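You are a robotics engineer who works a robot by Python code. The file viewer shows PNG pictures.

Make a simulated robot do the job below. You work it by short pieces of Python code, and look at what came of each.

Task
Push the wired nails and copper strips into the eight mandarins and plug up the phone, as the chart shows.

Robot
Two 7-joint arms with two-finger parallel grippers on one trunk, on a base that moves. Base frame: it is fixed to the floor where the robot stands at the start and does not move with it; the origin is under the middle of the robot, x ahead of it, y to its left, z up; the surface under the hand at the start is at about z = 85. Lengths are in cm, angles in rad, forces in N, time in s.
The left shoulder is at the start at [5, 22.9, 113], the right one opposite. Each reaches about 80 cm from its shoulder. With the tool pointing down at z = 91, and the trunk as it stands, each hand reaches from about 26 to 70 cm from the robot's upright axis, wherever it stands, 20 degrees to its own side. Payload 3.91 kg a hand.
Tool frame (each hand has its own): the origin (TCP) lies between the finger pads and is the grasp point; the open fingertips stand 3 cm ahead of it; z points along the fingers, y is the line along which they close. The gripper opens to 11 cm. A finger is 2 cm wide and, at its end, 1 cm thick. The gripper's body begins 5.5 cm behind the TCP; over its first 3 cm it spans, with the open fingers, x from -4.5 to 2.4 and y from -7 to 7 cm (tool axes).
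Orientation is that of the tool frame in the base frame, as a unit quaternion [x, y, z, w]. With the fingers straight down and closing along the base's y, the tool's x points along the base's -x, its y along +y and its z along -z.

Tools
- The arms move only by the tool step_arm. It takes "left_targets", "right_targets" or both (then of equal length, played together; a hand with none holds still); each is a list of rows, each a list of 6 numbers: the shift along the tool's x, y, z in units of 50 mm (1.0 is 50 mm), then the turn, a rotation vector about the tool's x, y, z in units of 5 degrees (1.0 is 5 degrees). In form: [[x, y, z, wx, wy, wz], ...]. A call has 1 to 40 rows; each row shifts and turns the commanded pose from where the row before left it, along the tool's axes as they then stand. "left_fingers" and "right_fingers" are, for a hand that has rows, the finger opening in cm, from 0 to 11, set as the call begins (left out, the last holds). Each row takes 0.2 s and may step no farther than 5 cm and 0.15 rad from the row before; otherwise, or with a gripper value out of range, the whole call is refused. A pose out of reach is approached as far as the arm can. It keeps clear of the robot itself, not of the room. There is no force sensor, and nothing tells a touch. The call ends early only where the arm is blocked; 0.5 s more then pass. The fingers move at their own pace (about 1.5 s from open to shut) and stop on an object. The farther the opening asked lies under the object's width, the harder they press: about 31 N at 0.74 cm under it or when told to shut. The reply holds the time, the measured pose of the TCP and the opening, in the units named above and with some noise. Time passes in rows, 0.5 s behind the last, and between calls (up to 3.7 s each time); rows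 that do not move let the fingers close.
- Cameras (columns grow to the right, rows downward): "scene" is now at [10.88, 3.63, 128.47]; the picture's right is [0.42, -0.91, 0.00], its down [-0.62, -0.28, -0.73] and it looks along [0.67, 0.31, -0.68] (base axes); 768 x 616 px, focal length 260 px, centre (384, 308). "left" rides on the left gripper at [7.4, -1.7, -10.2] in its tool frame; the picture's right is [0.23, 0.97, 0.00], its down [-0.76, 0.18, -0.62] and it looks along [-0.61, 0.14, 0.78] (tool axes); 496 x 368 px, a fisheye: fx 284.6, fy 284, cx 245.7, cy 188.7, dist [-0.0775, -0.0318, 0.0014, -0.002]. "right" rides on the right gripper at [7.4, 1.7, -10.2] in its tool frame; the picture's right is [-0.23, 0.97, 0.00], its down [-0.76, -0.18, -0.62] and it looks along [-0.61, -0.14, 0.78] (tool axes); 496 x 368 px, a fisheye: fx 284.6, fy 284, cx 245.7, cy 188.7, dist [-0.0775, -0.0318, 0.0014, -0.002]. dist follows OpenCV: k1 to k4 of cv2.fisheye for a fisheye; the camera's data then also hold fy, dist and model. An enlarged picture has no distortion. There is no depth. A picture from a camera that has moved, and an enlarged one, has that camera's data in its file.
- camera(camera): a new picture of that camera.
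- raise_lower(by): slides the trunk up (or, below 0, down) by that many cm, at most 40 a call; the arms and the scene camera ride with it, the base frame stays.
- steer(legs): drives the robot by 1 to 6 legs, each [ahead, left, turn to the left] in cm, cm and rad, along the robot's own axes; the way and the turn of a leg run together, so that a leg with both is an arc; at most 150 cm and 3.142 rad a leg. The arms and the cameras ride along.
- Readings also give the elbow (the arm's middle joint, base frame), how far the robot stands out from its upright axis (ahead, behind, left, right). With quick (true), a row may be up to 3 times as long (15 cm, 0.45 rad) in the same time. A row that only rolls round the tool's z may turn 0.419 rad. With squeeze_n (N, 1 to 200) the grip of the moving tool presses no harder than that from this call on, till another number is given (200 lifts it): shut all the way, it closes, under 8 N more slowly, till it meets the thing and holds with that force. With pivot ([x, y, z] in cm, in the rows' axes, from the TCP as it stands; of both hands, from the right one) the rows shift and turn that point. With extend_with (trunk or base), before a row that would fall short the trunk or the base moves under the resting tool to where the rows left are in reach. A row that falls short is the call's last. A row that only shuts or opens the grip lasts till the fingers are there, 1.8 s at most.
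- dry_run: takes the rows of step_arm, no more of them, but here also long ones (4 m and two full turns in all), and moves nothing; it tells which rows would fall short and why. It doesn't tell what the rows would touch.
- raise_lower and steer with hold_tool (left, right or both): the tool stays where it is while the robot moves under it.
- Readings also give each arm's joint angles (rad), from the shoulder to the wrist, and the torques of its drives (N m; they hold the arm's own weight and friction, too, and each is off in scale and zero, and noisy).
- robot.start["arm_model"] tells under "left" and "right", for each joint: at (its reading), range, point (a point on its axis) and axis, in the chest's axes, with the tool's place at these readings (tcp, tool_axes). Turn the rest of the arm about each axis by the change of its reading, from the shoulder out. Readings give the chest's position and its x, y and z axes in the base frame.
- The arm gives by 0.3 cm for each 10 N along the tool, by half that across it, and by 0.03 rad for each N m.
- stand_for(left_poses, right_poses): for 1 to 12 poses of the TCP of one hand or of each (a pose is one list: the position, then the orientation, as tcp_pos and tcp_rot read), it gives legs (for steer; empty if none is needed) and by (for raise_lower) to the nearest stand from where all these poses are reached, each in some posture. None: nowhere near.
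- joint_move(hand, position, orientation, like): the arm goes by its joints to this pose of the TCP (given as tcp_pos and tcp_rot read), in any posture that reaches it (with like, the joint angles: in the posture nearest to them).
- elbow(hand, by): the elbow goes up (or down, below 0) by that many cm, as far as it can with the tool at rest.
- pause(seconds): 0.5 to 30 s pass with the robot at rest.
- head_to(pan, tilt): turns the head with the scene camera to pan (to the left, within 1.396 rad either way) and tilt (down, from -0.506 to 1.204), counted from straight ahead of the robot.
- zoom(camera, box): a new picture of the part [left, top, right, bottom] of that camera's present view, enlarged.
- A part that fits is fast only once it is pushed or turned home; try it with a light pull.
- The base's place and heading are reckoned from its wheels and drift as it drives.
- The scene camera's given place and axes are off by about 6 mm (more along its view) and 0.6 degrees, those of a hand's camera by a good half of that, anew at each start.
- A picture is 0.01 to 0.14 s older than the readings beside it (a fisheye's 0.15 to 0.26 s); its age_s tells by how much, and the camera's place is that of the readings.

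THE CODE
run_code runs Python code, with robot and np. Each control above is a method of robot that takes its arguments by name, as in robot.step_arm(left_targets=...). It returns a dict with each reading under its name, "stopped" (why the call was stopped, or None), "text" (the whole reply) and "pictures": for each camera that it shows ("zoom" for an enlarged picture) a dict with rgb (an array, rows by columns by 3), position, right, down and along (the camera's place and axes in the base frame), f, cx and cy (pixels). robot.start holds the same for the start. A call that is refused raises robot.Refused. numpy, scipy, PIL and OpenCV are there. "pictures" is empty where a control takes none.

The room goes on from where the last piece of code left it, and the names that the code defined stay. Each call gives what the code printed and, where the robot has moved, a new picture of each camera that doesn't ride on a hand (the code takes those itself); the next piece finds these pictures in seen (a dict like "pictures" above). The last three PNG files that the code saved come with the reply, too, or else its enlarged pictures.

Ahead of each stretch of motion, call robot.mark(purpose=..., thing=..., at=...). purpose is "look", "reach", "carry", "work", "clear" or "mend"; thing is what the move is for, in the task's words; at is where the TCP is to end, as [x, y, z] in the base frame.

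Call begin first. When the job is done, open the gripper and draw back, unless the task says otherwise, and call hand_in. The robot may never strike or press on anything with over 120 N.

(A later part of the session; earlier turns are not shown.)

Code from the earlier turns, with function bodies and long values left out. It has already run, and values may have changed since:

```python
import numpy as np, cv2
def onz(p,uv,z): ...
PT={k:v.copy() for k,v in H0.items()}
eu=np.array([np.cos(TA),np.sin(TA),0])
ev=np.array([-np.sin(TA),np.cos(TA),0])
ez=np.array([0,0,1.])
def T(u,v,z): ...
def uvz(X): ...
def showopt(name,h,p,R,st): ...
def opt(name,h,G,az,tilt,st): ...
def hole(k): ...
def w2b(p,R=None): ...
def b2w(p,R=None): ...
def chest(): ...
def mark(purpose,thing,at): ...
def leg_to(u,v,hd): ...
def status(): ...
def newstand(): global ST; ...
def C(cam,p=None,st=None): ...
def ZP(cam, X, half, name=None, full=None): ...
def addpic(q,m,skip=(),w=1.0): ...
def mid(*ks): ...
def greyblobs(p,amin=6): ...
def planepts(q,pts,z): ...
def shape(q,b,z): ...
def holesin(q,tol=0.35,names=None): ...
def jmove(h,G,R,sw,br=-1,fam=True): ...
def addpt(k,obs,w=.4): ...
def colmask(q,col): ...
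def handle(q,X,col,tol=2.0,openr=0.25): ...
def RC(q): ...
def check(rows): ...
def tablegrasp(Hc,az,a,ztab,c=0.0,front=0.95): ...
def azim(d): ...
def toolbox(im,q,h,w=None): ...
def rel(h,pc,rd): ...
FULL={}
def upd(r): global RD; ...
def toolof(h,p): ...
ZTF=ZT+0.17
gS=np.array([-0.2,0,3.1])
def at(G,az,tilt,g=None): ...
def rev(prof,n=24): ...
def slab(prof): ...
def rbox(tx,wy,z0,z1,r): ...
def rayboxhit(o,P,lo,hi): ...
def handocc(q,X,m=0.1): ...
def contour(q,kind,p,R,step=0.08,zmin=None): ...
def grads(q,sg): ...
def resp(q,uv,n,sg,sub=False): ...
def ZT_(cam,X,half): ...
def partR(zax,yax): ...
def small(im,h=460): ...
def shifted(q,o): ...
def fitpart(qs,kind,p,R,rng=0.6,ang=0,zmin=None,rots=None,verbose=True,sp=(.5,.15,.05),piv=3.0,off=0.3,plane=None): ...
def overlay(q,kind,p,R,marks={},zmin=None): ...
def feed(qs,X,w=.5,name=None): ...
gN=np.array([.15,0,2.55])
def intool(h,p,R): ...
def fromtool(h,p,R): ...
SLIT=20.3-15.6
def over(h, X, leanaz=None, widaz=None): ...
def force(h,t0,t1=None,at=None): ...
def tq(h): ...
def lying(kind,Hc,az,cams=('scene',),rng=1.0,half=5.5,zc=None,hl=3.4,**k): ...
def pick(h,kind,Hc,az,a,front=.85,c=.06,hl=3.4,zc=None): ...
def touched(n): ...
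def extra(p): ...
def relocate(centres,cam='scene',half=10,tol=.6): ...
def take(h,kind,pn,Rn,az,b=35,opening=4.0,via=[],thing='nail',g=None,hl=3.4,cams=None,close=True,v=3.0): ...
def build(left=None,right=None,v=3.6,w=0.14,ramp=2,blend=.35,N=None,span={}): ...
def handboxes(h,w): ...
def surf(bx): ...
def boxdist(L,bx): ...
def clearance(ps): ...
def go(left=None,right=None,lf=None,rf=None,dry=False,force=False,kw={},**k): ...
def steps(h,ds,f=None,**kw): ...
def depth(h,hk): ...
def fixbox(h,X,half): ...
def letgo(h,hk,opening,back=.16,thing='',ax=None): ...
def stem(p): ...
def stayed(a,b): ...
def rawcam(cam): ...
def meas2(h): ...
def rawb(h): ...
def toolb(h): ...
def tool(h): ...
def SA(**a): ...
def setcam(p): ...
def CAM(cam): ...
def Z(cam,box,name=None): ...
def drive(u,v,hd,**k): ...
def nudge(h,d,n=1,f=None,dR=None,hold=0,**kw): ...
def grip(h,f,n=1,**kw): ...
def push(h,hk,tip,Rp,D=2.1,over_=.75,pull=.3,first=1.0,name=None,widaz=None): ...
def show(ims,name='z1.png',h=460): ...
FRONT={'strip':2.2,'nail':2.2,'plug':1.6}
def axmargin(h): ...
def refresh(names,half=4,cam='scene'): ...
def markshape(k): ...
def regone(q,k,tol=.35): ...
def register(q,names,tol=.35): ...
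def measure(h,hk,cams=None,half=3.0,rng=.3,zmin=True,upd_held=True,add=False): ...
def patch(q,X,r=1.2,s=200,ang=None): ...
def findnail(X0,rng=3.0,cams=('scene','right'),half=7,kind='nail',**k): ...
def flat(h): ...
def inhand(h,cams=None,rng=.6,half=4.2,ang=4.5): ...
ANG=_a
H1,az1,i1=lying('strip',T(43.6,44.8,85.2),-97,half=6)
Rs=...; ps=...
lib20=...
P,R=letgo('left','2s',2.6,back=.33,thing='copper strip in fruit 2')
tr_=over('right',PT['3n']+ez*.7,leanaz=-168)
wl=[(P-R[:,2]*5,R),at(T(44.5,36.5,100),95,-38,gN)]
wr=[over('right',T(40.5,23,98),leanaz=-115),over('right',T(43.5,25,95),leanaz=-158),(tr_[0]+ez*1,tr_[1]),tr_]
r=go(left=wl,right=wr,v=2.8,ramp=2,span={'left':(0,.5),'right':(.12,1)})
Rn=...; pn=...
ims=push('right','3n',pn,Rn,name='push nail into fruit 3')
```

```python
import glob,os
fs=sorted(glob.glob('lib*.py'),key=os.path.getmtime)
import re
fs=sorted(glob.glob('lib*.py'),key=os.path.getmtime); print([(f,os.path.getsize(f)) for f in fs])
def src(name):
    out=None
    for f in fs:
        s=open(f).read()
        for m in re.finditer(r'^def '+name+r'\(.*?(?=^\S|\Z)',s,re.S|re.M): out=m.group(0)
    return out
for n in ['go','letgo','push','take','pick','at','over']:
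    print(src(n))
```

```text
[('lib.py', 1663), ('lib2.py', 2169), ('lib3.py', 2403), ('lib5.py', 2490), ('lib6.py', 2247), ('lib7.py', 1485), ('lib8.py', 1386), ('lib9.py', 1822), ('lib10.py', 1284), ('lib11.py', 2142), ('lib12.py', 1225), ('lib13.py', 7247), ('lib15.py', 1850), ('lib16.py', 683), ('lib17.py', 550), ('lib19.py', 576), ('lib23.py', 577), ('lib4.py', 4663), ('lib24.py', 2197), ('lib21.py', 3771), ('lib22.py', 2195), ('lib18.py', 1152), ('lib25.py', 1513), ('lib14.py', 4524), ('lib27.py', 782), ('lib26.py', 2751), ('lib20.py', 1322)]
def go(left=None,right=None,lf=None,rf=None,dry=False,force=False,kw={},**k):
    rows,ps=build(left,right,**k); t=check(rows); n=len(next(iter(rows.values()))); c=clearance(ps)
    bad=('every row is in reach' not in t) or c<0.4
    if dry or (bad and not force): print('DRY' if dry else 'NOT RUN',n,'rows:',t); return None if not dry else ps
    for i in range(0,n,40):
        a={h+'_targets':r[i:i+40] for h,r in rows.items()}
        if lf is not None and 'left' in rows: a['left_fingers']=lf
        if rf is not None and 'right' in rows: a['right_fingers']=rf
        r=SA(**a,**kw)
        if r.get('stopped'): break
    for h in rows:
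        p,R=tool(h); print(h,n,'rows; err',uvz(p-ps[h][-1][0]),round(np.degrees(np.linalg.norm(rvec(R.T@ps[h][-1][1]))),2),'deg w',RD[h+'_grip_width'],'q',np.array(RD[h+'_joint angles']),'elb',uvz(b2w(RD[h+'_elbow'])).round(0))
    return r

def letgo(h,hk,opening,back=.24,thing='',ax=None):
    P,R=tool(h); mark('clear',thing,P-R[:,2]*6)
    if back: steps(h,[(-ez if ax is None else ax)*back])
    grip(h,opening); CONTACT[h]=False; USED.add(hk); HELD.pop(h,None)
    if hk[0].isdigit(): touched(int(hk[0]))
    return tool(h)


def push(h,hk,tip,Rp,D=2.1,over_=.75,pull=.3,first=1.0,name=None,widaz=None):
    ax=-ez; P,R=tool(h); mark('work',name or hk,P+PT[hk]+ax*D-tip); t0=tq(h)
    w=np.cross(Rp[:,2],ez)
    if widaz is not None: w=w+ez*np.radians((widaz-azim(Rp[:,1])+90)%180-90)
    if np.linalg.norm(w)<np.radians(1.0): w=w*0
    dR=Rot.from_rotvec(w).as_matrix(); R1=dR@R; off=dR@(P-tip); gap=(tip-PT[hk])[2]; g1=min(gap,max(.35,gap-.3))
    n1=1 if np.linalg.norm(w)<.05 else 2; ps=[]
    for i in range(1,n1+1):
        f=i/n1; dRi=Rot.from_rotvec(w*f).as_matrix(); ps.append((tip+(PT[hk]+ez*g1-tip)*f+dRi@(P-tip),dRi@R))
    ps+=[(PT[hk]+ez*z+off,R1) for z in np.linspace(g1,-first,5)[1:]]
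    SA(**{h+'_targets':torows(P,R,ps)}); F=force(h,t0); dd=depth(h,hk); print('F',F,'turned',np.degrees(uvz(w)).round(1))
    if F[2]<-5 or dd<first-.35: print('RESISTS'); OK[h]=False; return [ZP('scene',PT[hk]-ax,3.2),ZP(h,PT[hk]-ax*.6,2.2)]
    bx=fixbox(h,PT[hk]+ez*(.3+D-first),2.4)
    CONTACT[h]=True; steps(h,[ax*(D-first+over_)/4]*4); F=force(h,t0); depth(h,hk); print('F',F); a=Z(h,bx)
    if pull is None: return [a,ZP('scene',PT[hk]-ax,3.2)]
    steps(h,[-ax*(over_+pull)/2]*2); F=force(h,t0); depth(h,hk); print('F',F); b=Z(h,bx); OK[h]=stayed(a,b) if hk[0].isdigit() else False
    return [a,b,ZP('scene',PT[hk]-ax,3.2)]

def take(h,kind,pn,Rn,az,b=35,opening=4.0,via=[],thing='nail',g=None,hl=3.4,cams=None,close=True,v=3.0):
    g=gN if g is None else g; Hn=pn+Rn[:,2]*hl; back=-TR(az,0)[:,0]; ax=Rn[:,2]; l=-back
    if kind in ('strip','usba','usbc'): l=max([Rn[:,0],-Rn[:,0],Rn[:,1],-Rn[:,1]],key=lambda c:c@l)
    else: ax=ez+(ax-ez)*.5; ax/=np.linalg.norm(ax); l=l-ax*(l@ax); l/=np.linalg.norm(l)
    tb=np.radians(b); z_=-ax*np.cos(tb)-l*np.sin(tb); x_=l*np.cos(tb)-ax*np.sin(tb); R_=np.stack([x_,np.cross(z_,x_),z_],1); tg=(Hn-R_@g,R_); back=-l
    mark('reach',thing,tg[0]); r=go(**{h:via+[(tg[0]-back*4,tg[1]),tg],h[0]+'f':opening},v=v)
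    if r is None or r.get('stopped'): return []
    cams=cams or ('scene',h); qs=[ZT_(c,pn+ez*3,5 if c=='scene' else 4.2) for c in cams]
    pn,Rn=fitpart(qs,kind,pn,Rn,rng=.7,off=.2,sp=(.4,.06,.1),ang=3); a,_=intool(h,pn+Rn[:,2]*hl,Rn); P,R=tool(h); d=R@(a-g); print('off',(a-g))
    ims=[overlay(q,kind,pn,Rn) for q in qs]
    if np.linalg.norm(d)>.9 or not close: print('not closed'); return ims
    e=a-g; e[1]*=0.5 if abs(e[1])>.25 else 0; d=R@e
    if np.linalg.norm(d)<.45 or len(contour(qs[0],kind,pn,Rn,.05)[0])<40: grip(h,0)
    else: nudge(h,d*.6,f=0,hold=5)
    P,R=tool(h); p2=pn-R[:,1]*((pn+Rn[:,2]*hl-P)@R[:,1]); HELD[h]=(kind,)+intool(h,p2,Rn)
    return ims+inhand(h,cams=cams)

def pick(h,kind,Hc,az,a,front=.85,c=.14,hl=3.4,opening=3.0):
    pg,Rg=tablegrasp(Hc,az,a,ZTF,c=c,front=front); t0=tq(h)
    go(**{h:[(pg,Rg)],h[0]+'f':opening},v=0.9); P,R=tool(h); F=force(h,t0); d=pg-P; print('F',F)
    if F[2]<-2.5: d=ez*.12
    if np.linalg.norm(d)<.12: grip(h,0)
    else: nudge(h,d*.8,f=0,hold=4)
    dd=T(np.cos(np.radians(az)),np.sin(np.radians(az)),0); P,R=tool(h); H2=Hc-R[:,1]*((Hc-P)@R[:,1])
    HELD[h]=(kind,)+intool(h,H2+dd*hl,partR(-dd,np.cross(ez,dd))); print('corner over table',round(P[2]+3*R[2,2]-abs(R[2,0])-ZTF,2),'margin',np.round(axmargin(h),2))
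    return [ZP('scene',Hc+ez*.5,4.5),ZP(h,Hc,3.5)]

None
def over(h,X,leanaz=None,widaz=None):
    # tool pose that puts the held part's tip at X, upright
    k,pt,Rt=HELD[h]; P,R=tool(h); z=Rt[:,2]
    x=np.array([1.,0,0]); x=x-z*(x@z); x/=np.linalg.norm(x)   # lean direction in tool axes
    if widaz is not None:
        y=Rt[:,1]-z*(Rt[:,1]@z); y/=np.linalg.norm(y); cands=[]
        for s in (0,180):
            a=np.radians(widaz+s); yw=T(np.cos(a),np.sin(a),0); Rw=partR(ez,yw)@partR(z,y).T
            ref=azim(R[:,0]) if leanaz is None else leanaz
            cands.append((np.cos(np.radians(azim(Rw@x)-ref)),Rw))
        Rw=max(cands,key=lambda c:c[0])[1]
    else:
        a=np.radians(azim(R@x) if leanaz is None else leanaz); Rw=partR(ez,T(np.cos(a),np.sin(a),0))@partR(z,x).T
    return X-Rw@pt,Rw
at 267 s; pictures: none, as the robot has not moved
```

```python
for n in ['measure','lying','inhand','findnail','tablegrasp','fitpart','partR']:
    print(src(n))
```

```text
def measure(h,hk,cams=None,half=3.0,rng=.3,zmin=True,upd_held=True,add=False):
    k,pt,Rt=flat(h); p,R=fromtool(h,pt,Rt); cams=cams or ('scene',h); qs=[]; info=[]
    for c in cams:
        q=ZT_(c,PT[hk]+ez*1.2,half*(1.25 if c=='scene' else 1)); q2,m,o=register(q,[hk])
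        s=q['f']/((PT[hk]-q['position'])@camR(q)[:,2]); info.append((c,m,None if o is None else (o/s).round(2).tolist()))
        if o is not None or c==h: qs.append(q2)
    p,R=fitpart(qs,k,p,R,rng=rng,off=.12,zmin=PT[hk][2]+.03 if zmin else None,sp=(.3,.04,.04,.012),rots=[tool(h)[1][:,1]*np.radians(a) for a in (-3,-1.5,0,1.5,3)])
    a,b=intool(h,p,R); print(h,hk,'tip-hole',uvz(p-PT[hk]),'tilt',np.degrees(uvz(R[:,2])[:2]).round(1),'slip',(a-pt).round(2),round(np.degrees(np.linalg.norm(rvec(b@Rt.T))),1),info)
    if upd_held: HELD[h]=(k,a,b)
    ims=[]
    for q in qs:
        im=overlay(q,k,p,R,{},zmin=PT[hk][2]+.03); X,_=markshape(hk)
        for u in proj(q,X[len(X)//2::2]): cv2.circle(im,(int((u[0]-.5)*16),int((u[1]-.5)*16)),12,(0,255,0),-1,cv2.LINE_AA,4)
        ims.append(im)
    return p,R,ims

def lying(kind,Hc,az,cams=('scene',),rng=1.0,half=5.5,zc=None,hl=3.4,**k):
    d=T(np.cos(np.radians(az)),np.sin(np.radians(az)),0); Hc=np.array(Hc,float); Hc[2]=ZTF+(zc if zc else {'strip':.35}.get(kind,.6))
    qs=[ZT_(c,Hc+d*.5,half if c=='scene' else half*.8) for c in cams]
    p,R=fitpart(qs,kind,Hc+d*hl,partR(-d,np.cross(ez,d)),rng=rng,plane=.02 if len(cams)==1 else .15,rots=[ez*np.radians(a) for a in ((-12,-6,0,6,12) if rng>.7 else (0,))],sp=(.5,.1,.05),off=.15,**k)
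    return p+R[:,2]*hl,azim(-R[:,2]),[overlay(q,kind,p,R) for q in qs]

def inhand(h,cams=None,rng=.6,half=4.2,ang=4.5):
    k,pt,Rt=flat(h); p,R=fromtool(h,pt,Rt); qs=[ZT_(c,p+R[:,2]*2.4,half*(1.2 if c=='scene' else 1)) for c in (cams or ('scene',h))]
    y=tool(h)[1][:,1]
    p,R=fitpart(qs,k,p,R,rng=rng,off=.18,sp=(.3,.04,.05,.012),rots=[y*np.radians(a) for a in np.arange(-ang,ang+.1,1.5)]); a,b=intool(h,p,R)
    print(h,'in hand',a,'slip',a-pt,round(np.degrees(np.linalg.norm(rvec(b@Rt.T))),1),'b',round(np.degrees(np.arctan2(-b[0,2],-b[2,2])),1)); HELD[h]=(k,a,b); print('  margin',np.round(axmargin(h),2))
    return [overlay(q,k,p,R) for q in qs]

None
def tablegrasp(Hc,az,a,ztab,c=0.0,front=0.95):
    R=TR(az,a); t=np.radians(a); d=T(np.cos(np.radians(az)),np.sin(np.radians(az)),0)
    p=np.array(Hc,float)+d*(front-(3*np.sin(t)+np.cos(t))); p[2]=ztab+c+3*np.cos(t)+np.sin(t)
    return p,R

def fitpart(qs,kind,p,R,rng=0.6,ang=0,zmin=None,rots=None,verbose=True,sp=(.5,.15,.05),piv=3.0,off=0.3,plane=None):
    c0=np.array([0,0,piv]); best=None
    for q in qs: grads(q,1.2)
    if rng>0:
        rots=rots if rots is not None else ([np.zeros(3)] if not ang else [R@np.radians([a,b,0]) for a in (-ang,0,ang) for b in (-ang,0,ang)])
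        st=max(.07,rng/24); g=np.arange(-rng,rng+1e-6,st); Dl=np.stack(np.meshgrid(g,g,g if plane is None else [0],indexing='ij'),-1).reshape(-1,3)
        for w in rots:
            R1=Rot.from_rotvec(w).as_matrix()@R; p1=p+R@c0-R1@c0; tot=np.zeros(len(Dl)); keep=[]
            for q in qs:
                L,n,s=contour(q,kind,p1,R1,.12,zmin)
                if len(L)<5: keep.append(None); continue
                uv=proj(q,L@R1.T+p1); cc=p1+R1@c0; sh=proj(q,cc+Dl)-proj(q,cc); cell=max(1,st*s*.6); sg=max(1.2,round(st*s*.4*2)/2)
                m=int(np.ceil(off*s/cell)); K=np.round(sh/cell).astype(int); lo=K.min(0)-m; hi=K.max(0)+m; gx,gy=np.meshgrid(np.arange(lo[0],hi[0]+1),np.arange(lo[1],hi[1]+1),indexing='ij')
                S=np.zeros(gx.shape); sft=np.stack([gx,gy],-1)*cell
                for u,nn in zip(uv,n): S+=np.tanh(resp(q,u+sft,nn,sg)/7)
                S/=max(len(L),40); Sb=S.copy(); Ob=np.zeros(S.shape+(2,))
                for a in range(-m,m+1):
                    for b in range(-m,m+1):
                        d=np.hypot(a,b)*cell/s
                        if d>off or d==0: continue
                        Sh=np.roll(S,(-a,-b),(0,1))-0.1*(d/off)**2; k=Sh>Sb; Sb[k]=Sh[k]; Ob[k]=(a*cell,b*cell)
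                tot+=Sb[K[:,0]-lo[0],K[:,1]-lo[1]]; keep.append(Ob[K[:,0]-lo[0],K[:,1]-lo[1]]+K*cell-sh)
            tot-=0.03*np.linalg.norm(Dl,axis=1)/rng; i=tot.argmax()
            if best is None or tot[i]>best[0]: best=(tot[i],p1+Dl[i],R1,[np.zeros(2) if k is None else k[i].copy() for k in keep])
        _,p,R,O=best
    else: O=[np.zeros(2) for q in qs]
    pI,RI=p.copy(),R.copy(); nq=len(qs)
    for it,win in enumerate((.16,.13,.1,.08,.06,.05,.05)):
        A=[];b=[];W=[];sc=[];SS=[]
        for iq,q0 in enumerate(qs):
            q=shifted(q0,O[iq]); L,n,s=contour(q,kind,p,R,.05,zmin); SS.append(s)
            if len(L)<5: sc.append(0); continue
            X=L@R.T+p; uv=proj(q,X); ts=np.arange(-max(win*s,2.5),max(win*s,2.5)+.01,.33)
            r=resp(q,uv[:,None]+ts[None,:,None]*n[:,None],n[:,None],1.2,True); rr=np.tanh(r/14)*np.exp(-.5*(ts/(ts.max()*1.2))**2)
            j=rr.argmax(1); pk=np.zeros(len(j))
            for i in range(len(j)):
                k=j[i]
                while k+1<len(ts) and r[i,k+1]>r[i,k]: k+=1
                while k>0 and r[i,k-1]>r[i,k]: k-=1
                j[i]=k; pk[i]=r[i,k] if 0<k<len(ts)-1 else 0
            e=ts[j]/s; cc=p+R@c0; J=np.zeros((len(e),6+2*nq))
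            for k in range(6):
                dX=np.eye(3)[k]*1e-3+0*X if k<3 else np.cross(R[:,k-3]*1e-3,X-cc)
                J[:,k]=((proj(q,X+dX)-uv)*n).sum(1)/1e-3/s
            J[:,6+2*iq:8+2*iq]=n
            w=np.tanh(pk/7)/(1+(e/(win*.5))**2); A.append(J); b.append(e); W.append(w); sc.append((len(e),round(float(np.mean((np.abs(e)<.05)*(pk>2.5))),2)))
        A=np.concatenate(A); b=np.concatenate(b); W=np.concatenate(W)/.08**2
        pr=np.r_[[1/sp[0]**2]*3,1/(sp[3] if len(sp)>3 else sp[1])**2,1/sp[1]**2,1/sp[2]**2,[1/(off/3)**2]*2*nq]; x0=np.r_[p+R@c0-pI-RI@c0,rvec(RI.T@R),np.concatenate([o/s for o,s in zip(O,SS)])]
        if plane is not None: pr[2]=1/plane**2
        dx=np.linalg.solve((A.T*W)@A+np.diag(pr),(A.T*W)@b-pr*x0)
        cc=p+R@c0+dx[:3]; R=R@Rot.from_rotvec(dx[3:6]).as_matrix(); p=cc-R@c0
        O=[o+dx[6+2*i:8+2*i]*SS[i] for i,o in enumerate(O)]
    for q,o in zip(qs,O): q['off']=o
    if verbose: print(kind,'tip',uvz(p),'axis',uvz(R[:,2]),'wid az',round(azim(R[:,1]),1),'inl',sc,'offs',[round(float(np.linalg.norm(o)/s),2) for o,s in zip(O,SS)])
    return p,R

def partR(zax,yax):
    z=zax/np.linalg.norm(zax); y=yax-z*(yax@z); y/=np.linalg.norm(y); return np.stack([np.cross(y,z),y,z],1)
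at 267 s; pictures: none, as the robot has not moved
```

```python
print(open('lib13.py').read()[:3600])
for n in ['clearance','flat','axmargin','refresh','register','markshape','touched']: print(src(n))
print(gS,gN,FRONT)
```

```text
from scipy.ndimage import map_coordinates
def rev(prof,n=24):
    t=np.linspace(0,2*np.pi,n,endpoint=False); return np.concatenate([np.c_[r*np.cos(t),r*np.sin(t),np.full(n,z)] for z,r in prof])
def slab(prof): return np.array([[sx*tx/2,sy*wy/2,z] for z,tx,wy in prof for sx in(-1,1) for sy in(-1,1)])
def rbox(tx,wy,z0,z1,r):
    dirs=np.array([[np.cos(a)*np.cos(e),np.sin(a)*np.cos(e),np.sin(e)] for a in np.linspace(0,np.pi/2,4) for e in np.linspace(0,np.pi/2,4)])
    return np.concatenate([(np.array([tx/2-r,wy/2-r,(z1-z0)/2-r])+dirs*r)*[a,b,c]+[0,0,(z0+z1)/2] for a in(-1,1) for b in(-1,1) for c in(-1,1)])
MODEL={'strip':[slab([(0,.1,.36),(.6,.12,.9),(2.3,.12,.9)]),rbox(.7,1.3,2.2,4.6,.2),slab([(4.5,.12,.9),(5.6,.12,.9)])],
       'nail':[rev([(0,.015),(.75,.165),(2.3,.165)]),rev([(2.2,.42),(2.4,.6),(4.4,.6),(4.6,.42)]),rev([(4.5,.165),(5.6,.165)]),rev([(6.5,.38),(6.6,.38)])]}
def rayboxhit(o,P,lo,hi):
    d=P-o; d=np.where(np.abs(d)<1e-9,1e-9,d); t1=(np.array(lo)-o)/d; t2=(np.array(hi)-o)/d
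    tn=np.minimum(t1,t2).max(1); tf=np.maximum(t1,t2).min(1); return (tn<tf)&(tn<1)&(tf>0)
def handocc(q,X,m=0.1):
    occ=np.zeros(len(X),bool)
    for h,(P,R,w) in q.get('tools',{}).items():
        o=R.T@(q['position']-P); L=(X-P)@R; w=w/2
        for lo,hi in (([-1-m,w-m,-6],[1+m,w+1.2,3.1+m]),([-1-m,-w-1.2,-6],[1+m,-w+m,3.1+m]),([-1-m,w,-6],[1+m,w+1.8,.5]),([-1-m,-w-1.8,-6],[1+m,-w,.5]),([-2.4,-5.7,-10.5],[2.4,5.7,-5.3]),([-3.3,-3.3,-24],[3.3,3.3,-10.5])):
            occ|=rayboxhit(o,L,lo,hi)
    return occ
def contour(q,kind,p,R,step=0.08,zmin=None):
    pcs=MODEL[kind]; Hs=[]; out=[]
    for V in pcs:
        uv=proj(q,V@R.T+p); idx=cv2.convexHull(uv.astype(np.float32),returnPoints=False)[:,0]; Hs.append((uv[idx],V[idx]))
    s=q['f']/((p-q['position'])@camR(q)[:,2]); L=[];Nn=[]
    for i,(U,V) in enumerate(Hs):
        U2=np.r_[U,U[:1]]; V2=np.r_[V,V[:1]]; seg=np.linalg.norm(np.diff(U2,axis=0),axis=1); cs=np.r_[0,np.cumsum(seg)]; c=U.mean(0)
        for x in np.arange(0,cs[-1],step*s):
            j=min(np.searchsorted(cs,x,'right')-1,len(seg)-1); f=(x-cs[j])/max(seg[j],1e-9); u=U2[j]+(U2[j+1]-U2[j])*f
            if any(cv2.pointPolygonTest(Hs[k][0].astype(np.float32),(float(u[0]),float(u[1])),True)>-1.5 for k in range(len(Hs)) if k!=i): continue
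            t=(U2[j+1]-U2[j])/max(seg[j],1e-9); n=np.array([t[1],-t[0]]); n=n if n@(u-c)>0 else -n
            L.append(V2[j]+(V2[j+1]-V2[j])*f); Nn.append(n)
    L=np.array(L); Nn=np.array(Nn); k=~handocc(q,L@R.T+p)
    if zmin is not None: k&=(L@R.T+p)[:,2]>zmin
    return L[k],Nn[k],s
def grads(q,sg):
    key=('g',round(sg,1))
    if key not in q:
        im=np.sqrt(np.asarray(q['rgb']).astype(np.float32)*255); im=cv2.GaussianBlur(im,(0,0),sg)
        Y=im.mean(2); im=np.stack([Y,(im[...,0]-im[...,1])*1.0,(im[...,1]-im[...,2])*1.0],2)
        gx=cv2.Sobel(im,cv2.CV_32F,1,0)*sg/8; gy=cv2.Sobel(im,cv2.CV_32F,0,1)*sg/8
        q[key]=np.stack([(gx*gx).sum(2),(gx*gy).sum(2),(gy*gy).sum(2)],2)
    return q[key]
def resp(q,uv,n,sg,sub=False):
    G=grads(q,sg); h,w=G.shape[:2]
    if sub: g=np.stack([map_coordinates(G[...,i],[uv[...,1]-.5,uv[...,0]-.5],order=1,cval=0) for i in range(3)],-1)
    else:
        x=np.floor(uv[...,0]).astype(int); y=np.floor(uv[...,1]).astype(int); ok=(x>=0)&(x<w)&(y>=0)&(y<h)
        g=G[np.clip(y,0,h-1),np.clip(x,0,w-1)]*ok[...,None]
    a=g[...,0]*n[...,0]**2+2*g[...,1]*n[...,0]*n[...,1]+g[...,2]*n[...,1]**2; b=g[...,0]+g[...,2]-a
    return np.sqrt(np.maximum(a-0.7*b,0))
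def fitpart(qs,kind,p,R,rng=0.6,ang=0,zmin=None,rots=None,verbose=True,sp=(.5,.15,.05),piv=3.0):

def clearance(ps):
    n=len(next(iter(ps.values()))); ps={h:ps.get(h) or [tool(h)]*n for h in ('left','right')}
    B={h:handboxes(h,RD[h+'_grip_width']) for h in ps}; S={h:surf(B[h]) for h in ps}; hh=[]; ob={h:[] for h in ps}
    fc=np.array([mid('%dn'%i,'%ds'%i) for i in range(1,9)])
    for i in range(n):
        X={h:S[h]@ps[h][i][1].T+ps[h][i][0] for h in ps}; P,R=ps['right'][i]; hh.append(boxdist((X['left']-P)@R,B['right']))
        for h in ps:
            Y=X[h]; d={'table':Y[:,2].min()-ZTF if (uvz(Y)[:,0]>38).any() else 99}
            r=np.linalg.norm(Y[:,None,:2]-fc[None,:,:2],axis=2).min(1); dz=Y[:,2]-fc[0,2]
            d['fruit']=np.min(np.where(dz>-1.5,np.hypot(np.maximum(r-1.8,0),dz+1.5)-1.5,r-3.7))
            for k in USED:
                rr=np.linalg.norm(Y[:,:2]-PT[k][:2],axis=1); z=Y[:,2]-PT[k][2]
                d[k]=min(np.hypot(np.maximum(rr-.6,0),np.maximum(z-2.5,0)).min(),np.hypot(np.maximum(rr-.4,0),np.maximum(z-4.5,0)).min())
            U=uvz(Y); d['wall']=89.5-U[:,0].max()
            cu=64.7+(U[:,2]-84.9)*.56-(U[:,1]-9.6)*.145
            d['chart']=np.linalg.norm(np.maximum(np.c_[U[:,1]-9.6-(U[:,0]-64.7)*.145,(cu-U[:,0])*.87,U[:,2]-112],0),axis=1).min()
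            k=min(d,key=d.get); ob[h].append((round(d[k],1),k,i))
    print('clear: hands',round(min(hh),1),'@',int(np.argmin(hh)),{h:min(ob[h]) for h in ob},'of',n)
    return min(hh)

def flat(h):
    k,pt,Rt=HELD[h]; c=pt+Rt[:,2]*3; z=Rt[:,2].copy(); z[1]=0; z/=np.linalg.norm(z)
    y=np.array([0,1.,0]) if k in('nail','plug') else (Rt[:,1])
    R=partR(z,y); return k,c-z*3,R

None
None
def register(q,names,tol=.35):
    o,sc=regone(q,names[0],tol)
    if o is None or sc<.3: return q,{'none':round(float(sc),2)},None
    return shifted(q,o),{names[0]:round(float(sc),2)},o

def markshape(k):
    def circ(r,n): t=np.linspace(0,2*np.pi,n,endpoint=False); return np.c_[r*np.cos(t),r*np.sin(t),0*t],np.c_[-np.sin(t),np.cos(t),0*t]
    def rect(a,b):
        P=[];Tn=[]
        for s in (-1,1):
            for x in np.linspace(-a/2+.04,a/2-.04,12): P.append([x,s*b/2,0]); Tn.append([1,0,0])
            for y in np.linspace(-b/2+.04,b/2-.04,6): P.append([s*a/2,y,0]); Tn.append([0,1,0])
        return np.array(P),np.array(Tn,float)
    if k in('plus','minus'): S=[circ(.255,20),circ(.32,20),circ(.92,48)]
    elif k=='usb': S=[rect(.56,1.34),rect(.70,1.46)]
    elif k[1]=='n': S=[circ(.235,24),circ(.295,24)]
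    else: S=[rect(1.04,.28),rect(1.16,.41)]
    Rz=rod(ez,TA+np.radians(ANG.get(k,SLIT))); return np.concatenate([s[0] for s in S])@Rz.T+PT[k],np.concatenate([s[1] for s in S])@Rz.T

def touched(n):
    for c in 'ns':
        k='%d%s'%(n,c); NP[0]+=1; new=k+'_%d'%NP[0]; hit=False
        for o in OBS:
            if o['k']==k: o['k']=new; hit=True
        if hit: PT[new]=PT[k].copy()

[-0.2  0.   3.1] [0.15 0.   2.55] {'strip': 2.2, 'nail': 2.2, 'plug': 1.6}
at 267 s; pictures: none, as the robot has not moved
```

```python
FULL.clear(); H1,az1,ims=lying('strip',H1,az1); print(uvz(H1),az1)
pg,Rg=tablegrasp(H1,az1,46,ZTF,c=.14,front=.75)
Pl,Rl=tool('left'); Pr,Rr=tool('right')
def rollmid(Ra,Rb,xdir,f=.5):
    z=Ra[:,2]*(1-f)+Rb[:,2]*f; z/=np.linalg.norm(z); x=xdir-z*(xdir@z); x/=np.linalg.norm(x); return np.stack([x,np.cross(z,x),z],1)
Rm=rollmid(Rl,Rg,-eu)
Lw=[(T(44,42,100)-Rm@gN,Rm),(pg+ez*2.3,Rg)]
Rw=[(Pr-Rr[:,2]*3.5,Rr),at(T(42.5,26,101),-150,-35,gN),at(T(41.5,30,102.5),-120,-35,gN)]
ps=go(left=Lw,right=Rw,dry=True)
status()
show(ims+[ZP('scene',T(47,46,86),16)])
```

```text
strip tip [43.2  41.07 85.26] axis [ 0.17  0.99 -0.01] wid az -9.6 inl [(241, 0.95)] offs [0.01]
[43.77 44.42 85.22] -99.61835802110535
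clear: hands 6.3 @ 0 {'left': (np.float64(2.4), 'table', 23), 'right': (np.float64(0.9), 'fruit', 0)} of 24
DRY 24 rows: every row is in reach
t 267.5 chest [  7.7  20.5 113. ] hd -0.0 out [42.0, 29.5, 58.3, 33.4]
left G [ 44.34  36.47 100.24] z [ 0.06 -0.62 -0.79] x [-0.07  0.78 -0.62] w 2.58 q [ 1.91  1.26 -1.81  2.2   2.09 -1.02 -0.66] elb [ 23.  72. 116.]
right G [45.23 23.91 93.19] z [ 0.57  0.12 -0.81] x [-0.8  -0.17 -0.58] w 1.04 q [ 1.73  0.19 -1.78  2.2   0.99 -1.5   1.87] elb [ 43.  -6. 118.]
at 267 s; pictures: scene, z1.png
```

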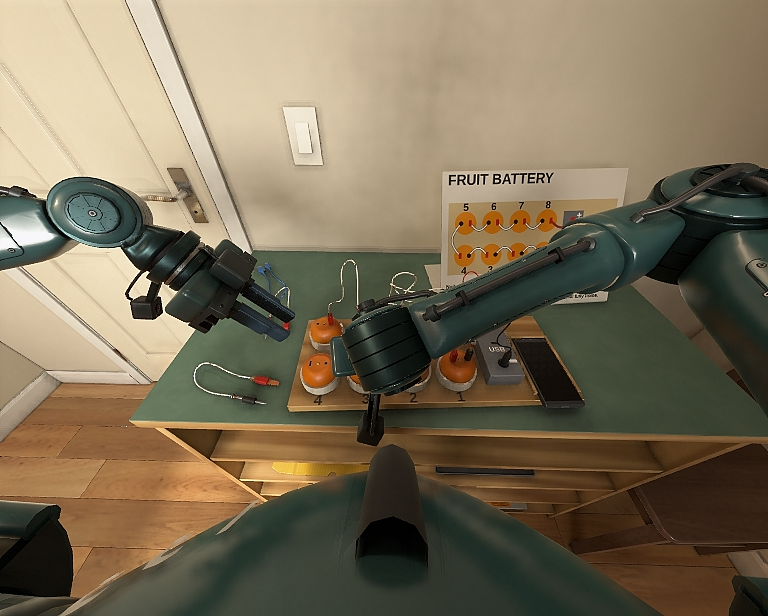

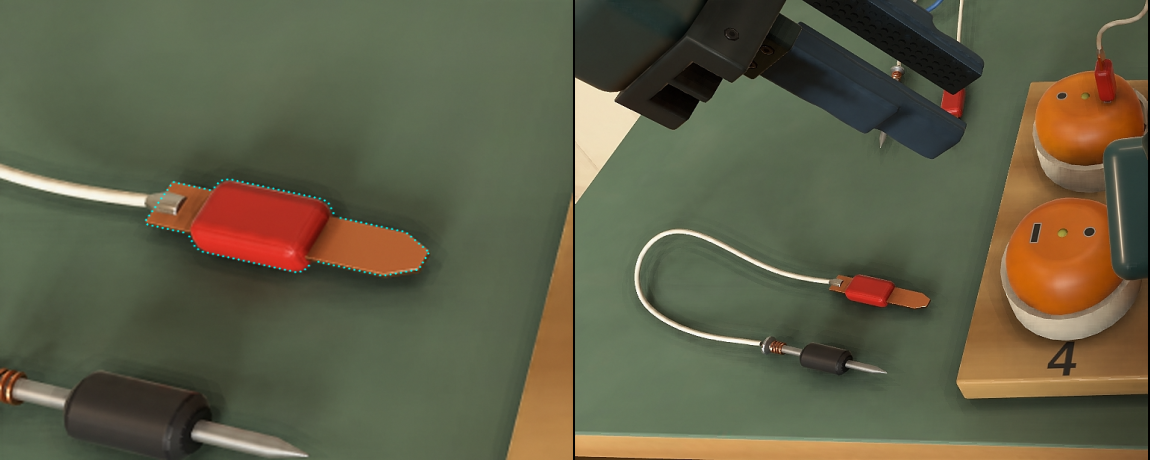

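```python
letgo('right','3n',2.4,back=.15,thing='nail in fruit 3')
Pr,Rr=tool('right')
Rw=[(Pr-Rr[:,2]*3.5,Rr),at(T(42.5,26,101),-150,-35,gN),at(T(41.5,30,102.5),-120,-35,gN)]
mark('reach','copper strip of the wire from fruit 3 to fruit 4',pg)
r=go(left=Lw,right=Rw,lf=3.0)
FULL.clear(); H1,az1,ims=lying('strip',H1,az1,cams=('scene','left'),rng=.6); print(uvz(H1),az1)
show(ims+[ZP('scene',PT['3n'],9)])
```

```text
asked [ 0.    0.   -0.15] got [ 0.04 -0.06 -0.  ] w 1.04
right grip 2.34
clear: hands 6.4 @ 0 {'left': (np.float64(2.4), 'table', 23), 'right': (np.float64(0.5), '3n', 0)} of 24
left 24 rows; err [0.02 0.13 0.08] 0.12 deg w 3.0 q [ 1.81  1.34 -2.16  1.89  2.38 -1.05  1.56] elb [ 22.  73. 114.]
right 24 rows; err [-0.05 -0.02  0.03] 0.14 deg w 2.34 q [ 1.8   0.31 -1.5   2.16  1.36 -1.16  0.92] elb [ 42. -10. 120.]
strip tip [43.09 40.96 85.4 ] axis [0.16 0.99 0.01] wid az -9.0 inl [(211, 0.92), (258, 0.92)] offs [0.04, 0.03]
[43.62 44.32 85.41] -99.02880786254583
at 274 s; pictures: scene, z1.png
```

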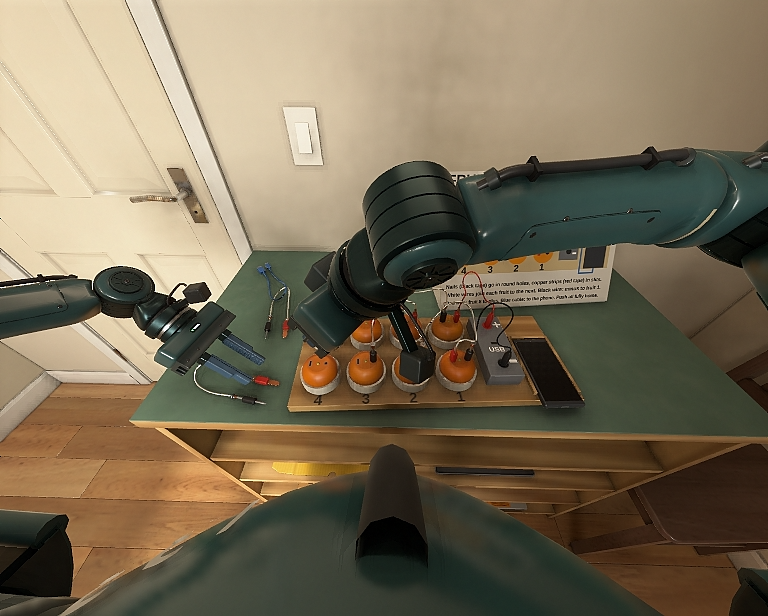

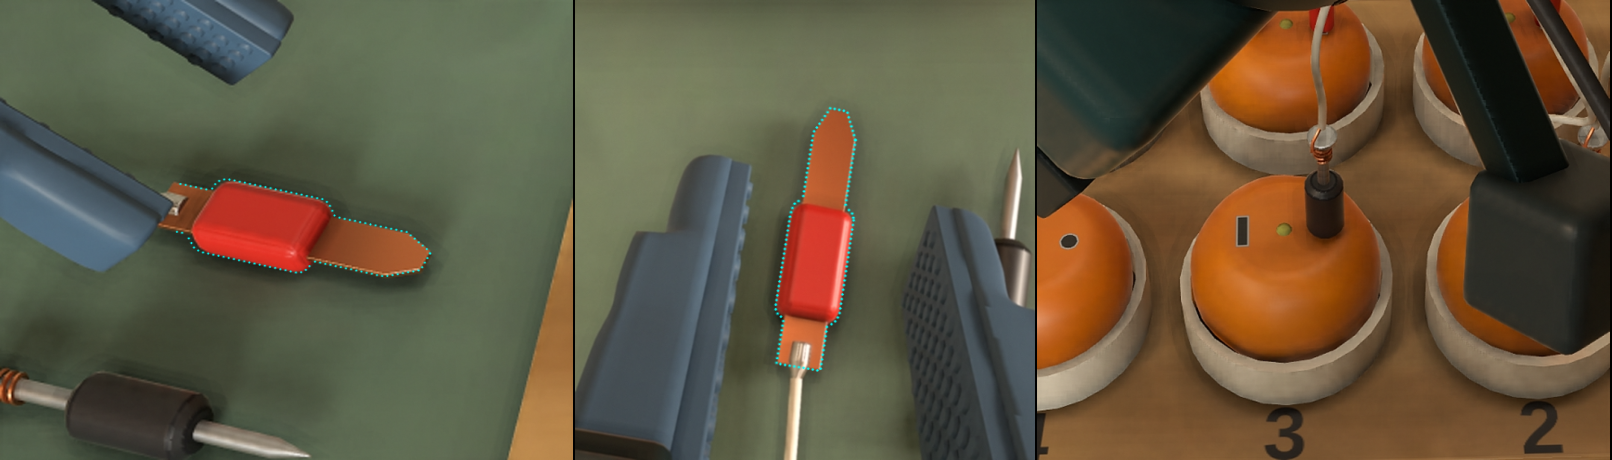

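```python
mark('reach','copper strip of the wire from fruit 3 to fruit 4',tablegrasp(H1,az1,46,ZTF,c=.2,front=.75)[0])
ims=pick('left','strip',H1,az1,46,front=.75,c=.2); show(ims)
Pl,Rl=tool('left'); tg=at(T(43.5,40,119.5),95,-43); Rm=rollmid(Rl,tg[1],-eu)
Lw=[(Pl+ez*7,Rl),(T(44,43,106)-Rm@gS,Rm),tg]
ps=go(left=Lw,v=3,ramp=4,dry=True)
```

```text
clear: hands 14.2 @ 4 {'left': (np.float64(0.1), 'table', 4), 'right': (np.float64(7.4), '3n', 0)} of 5
left 5 rows; err [ 0.06 -0.03 -0.01] 0.04 deg w 3.0 q [ 1.74  1.31 -2.17  1.88  2.38 -0.99  1.52] elb [ 22.  73. 114.]
F [-0.15  0.15 -0.72]
left grip 1.18
corner over table 0.18 margin [0.42 1.81]
clear: hands 10.4 @ 11 {'left': (np.float64(0.5), 'table', 0), 'right': (np.float64(7.4), '3n', 0)} of 28
DRY 28 rows: every row is in reach
at 276 s; pictures: scene, z1.png
```

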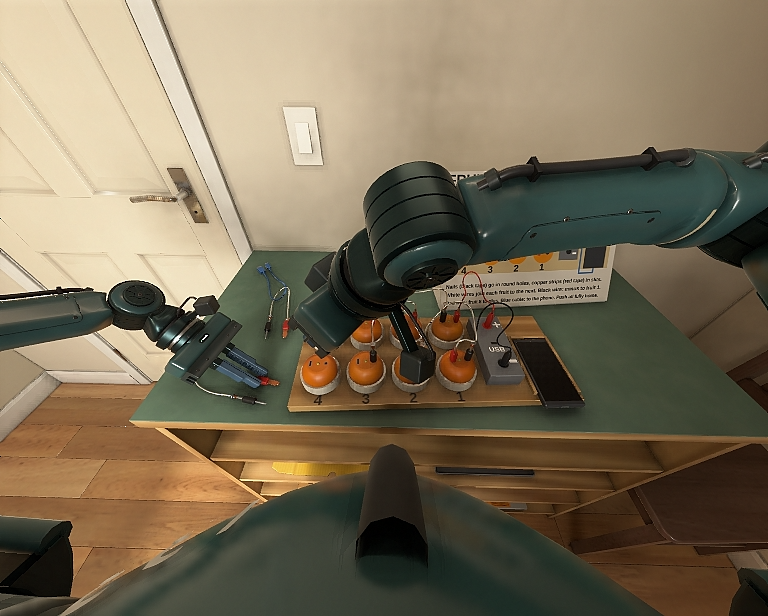

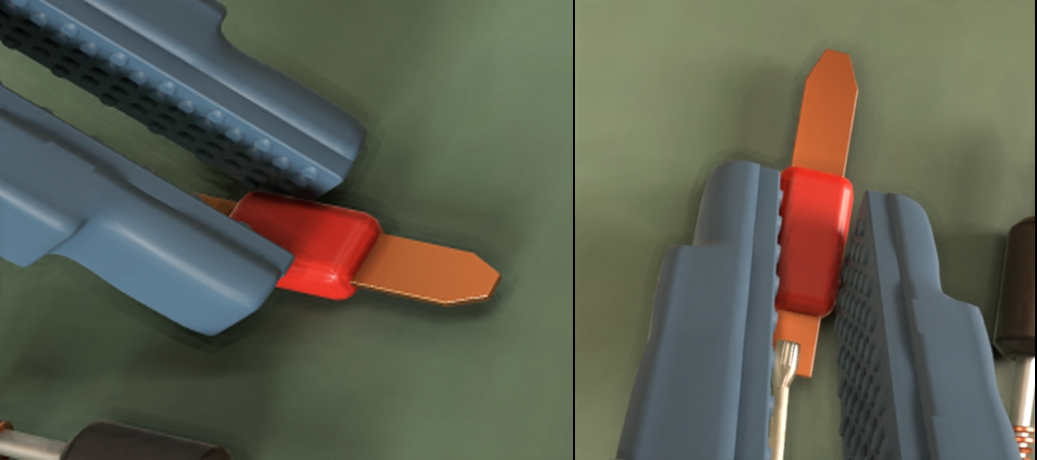

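```python
Lw=[(Pl+ez*7,Rl),(T(44,46,106)-Rm@gS,Rm),tg]
mark('carry','wire from fruit 3 to fruit 4',tg[0])
r=go(left=Lw,v=3,ramp=4)
FULL.clear(); ims=inhand('left'); show(ims)
```

```text
clear: hands 12.0 @ 23 {'left': (np.float64(0.5), 'table', 0), 'right': (np.float64(7.4), '3n', 0)} of 28
left 28 rows; err [ 0.06 -0.05 -0.02] 0.33 deg w 1.18 q [ 2.15  1.23 -1.5   1.89  2.45 -1.48 -0.6 ] elb [ 23.  72. 120.]
strip tip [ 43.58  39.93 116.02] axis [ 0.01 -0.02  1.  ] wid az -174.3 inl [(255, 0.93), (119, 0.93)] offs [0.03, 0.02]
left in hand [2.13 0.04 5.65] slip [0.09 0.04 0.02] 0.9 b 44.2
  margin [0.48 1.88]
at 283 s; pictures: scene, z1.png
```

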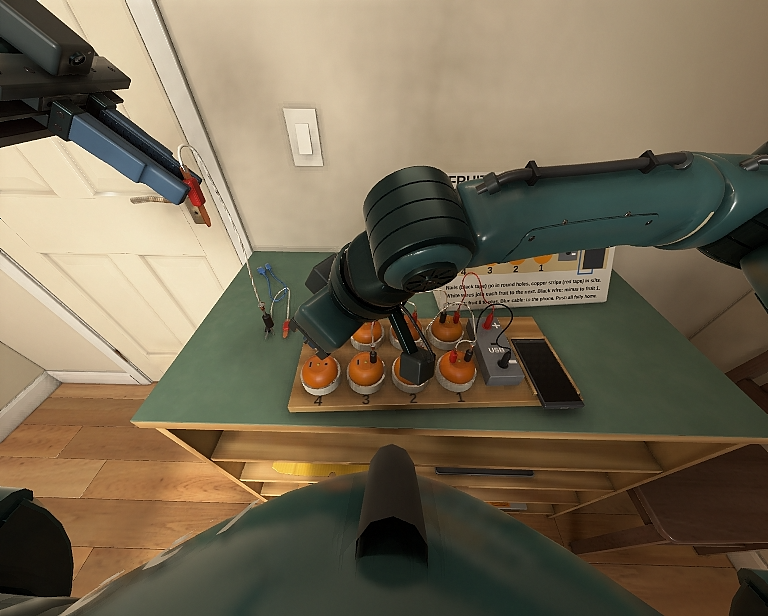

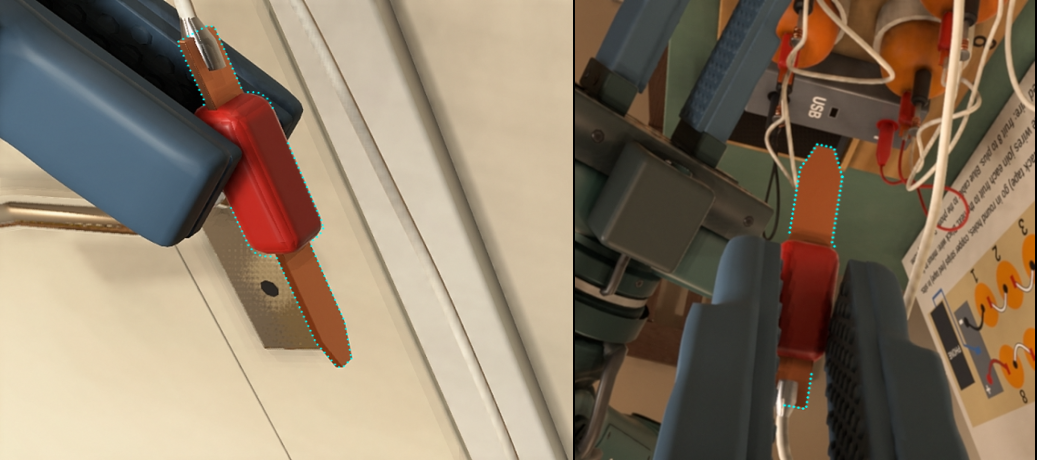

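```python
FULL.clear(); sc=C(CAM('scene')); X0=onz(sc,(268,320),99.8); print(uvz(X0))
res=findnail(X0-ez*3.4,rng=2.2); pn,Rn=res[:2]; show(res[2]+[CAM('right')])
```

```text
[45.77 39.72 99.8 ]
nail tip [45.64 39.69 96.29] axis [0.02 0.01 1.  ] wid az -0.6 inl [(265, 0.91), (57, 0.95)] offs [0.01, 0.02]
at 283 s; pictures: z1.png
```

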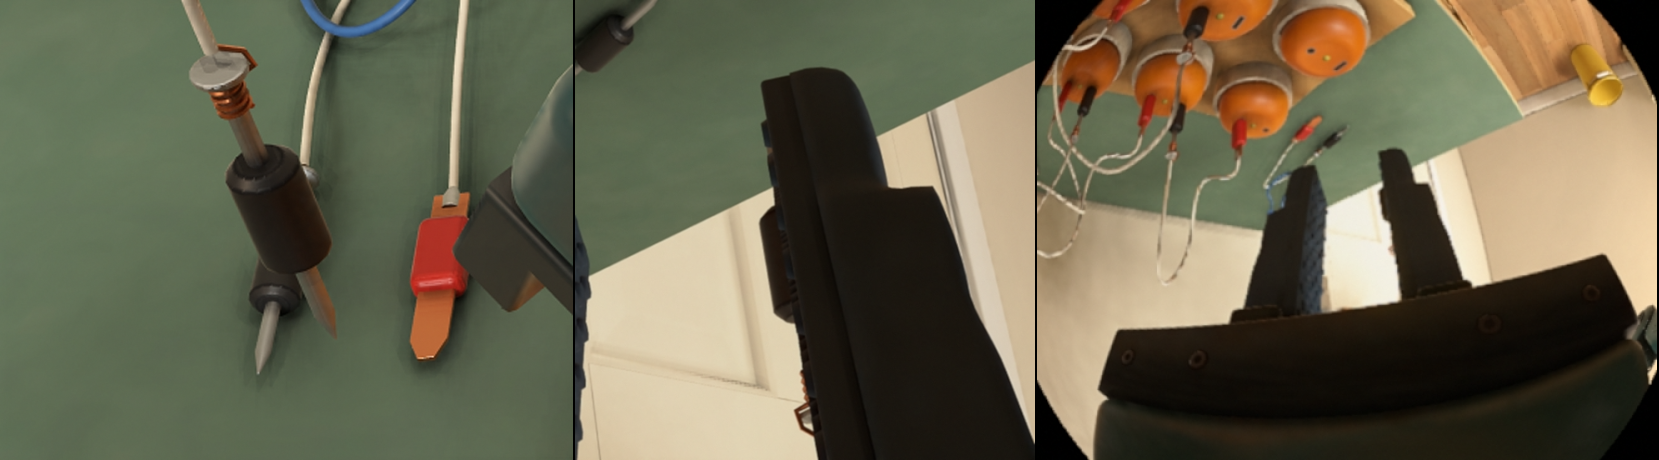

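```python
ims=take('right','nail',pn,Rn,-115,thing='nail of the wire from fruit 3 to fruit 4'); show(ims)
```

```text
clear: hands 6.2 @ 5 {'left': (np.float64(25.4), '5s', 0), 'right': (np.float64(7.5), '3n', 0)} of 6
right 6 rows; err [ 0.01  0.13 -0.1 ] 0.22 deg w 4.08 q [ 1.71  0.02 -1.57  1.74  1.36 -1.06  0.68] elb [ 43.  -1. 118.]
nail tip [45.72 39.43 96.36] axis [0.01 0.03 1.  ] wid az -0.5 inl [(72, 0.99), (288, 0.91)] offs [0.07, 0.07]
off [ 0.13 -0.17 -0.3 ]
right grip 1.03
nail tip [45.6  39.61 96.22] axis [0.02 0.02 1.  ] wid az 154.7 inl [(75, 1.0), (166, 0.9)] offs [0.03, 0.03]
right in hand [ 2.28 -0.06  5.13] slip [-0.02 -0.05  0.18] 0.7 b 35.5
  margin [0.27 1.43]
at 286 s; pictures: scene, z1.png
```

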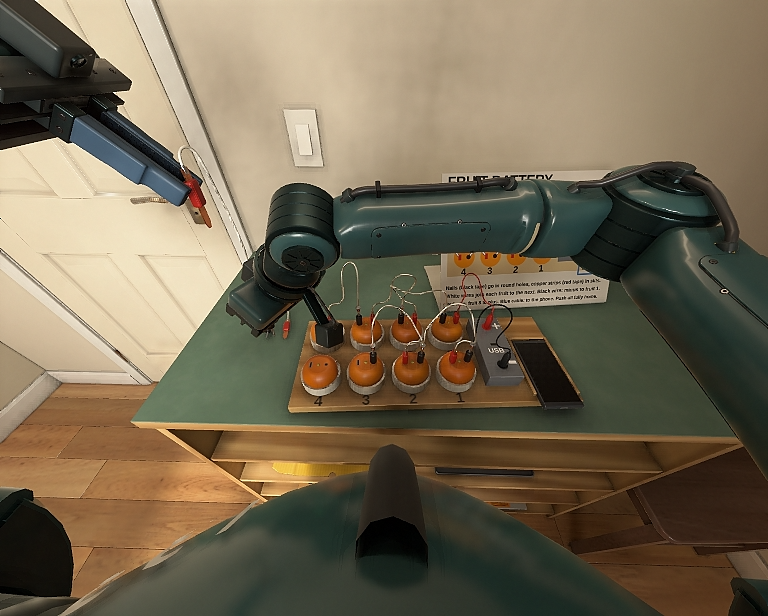

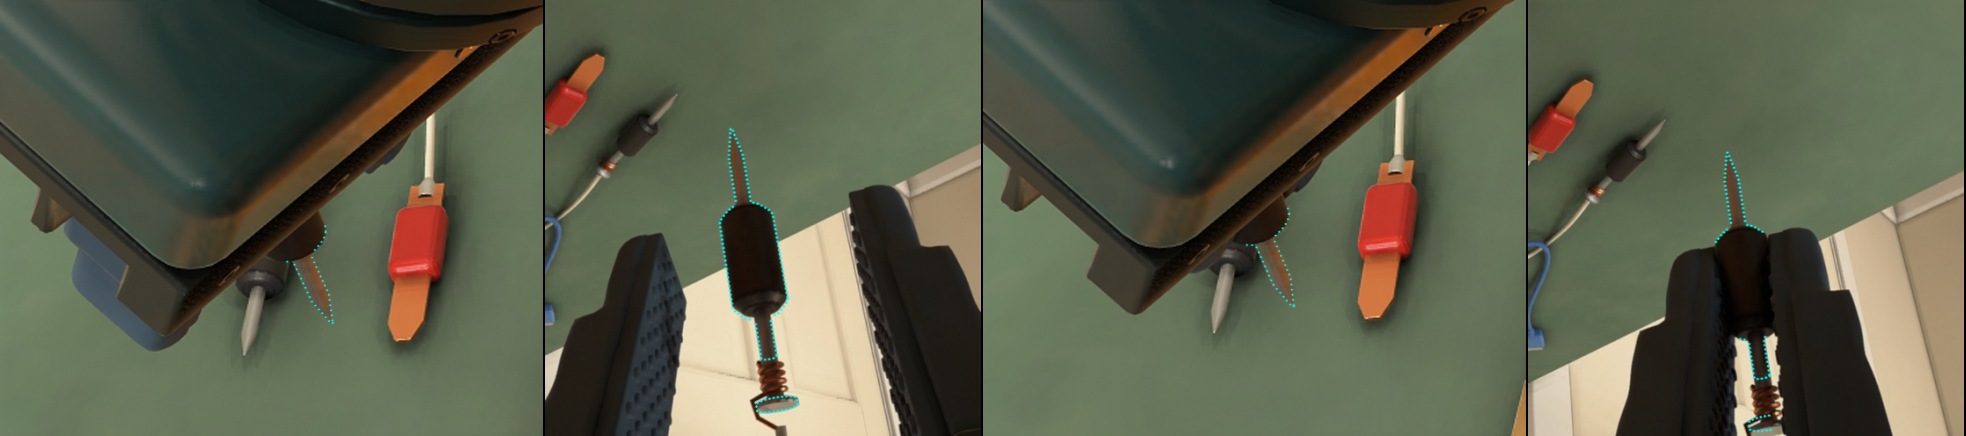

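```python
refresh(['3s'])
Lw=[over('left',PT['3s']+ez*6+ev*2,widaz=ANG.get('3s',SLIT)),over('left',PT['3s']+ez*.8,widaz=ANG.get('3s',SLIT))]
Rw=[over('right',T(39.5,31,98.5),leanaz=-105),over('right',T(38.5,20.5,99.5),leanaz=-92)]
ps=go(left=Lw,right=Rw,dry=True,span={'right':(0,.85)})
print(ANG.get('3s'),uvz(PT['3s']))
```

```text
3s moved [-0.03 -0.07  0.  ] ang 6.9
clear: hands 4.1 @ 2 {'left': (np.float64(1.8), '3n', 9), 'right': (np.float64(7.1), '3n', 5)} of 10
DRY 10 rows: every row is in reach
None [44.81 26.42 91.31]
at 286 s; pictures: scene, 957_zoom.png
```

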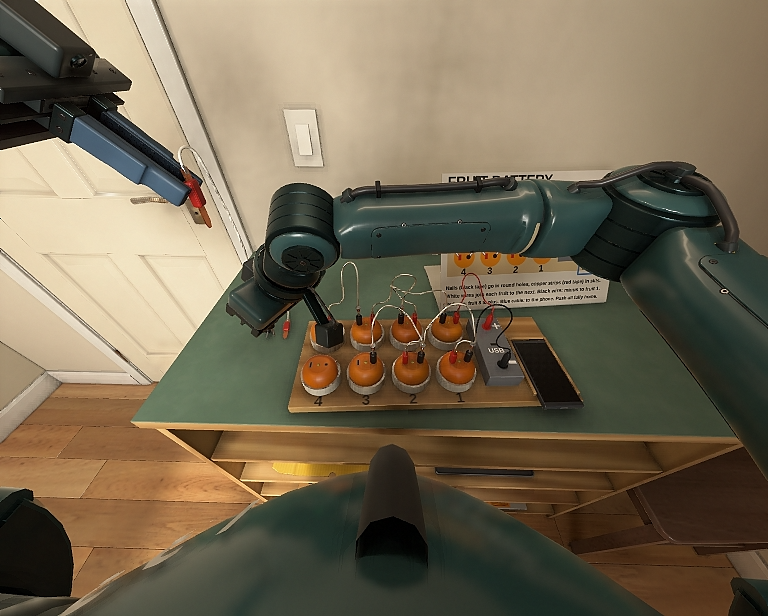

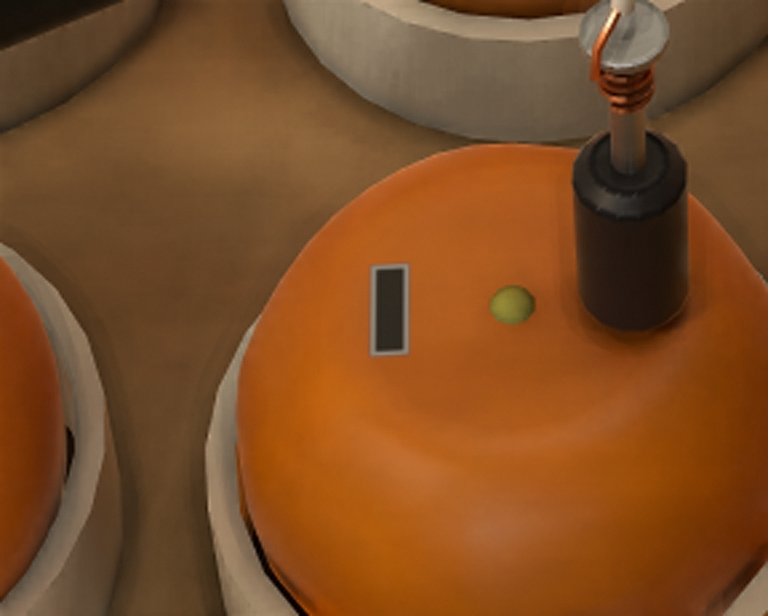

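```python
wz=6.0
Lw=[over('left',PT['3s']+ez*6+ev*2,widaz=wz),over('left',PT['3s']+ez*.8,widaz=wz)]
mark('carry','copper strip to the slit of fruit 3',Lw[-1][0])
r=go(left=Lw,right=Rw,span={'right':(0,.8)},v=3.2)
FULL.clear(); ps_,Rs_,ims=measure('left','3s'); ims+=inhand('right'); show(ims)
```

```text
clear: hands 3.6 @ 3 {'left': (np.float64(1.8), '3n', 11), 'right': (np.float64(7.1), '3n', 6)} of 12
left 12 rows; err [ 0.02 -0.02  0.03] 0.19 deg w 1.18 q [ 1.74  1.02 -1.84  2.22  1.89 -0.69 -0.47] elb [ 30.  69. 116.]
right 12 rows; err [0.07 0.06 0.06] 0.15 deg w 1.03 q [ 1.67  0.72 -1.38  2.29  1.76 -1.1   0.06] elb [ 37. -21. 116.]
strip tip [44.8 26.5 92.3] axis [-0.01  0.    1.  ] wid az -174.7 inl [(99, 0.59), (120, 0.72)] offs [0.01, 0.01]
left 3s tip-hole [-0.01  0.08  0.99] tilt [-0.3  0. ] slip [-0.03 -0.05 -0.2 ] 0.7 [('scene', {'3s': 0.78}, [0.07, 0.01]), ('left', {'3s': 0.91}, [0.04, -0.07])]
nail tip [38.58 20.35 99.77] axis [ 0.   -0.01  1.  ] wid az 177.9 inl [(78, 0.79), (164, 0.83)] offs [0.05, 0.05]
right in hand [ 2.32 -0.07  4.83] slip [ 0.04 -0.02 -0.29] 0.9 b 34.6
  margin [0.06 1.2 ]
at 289 s; pictures: scene, z1.png
```

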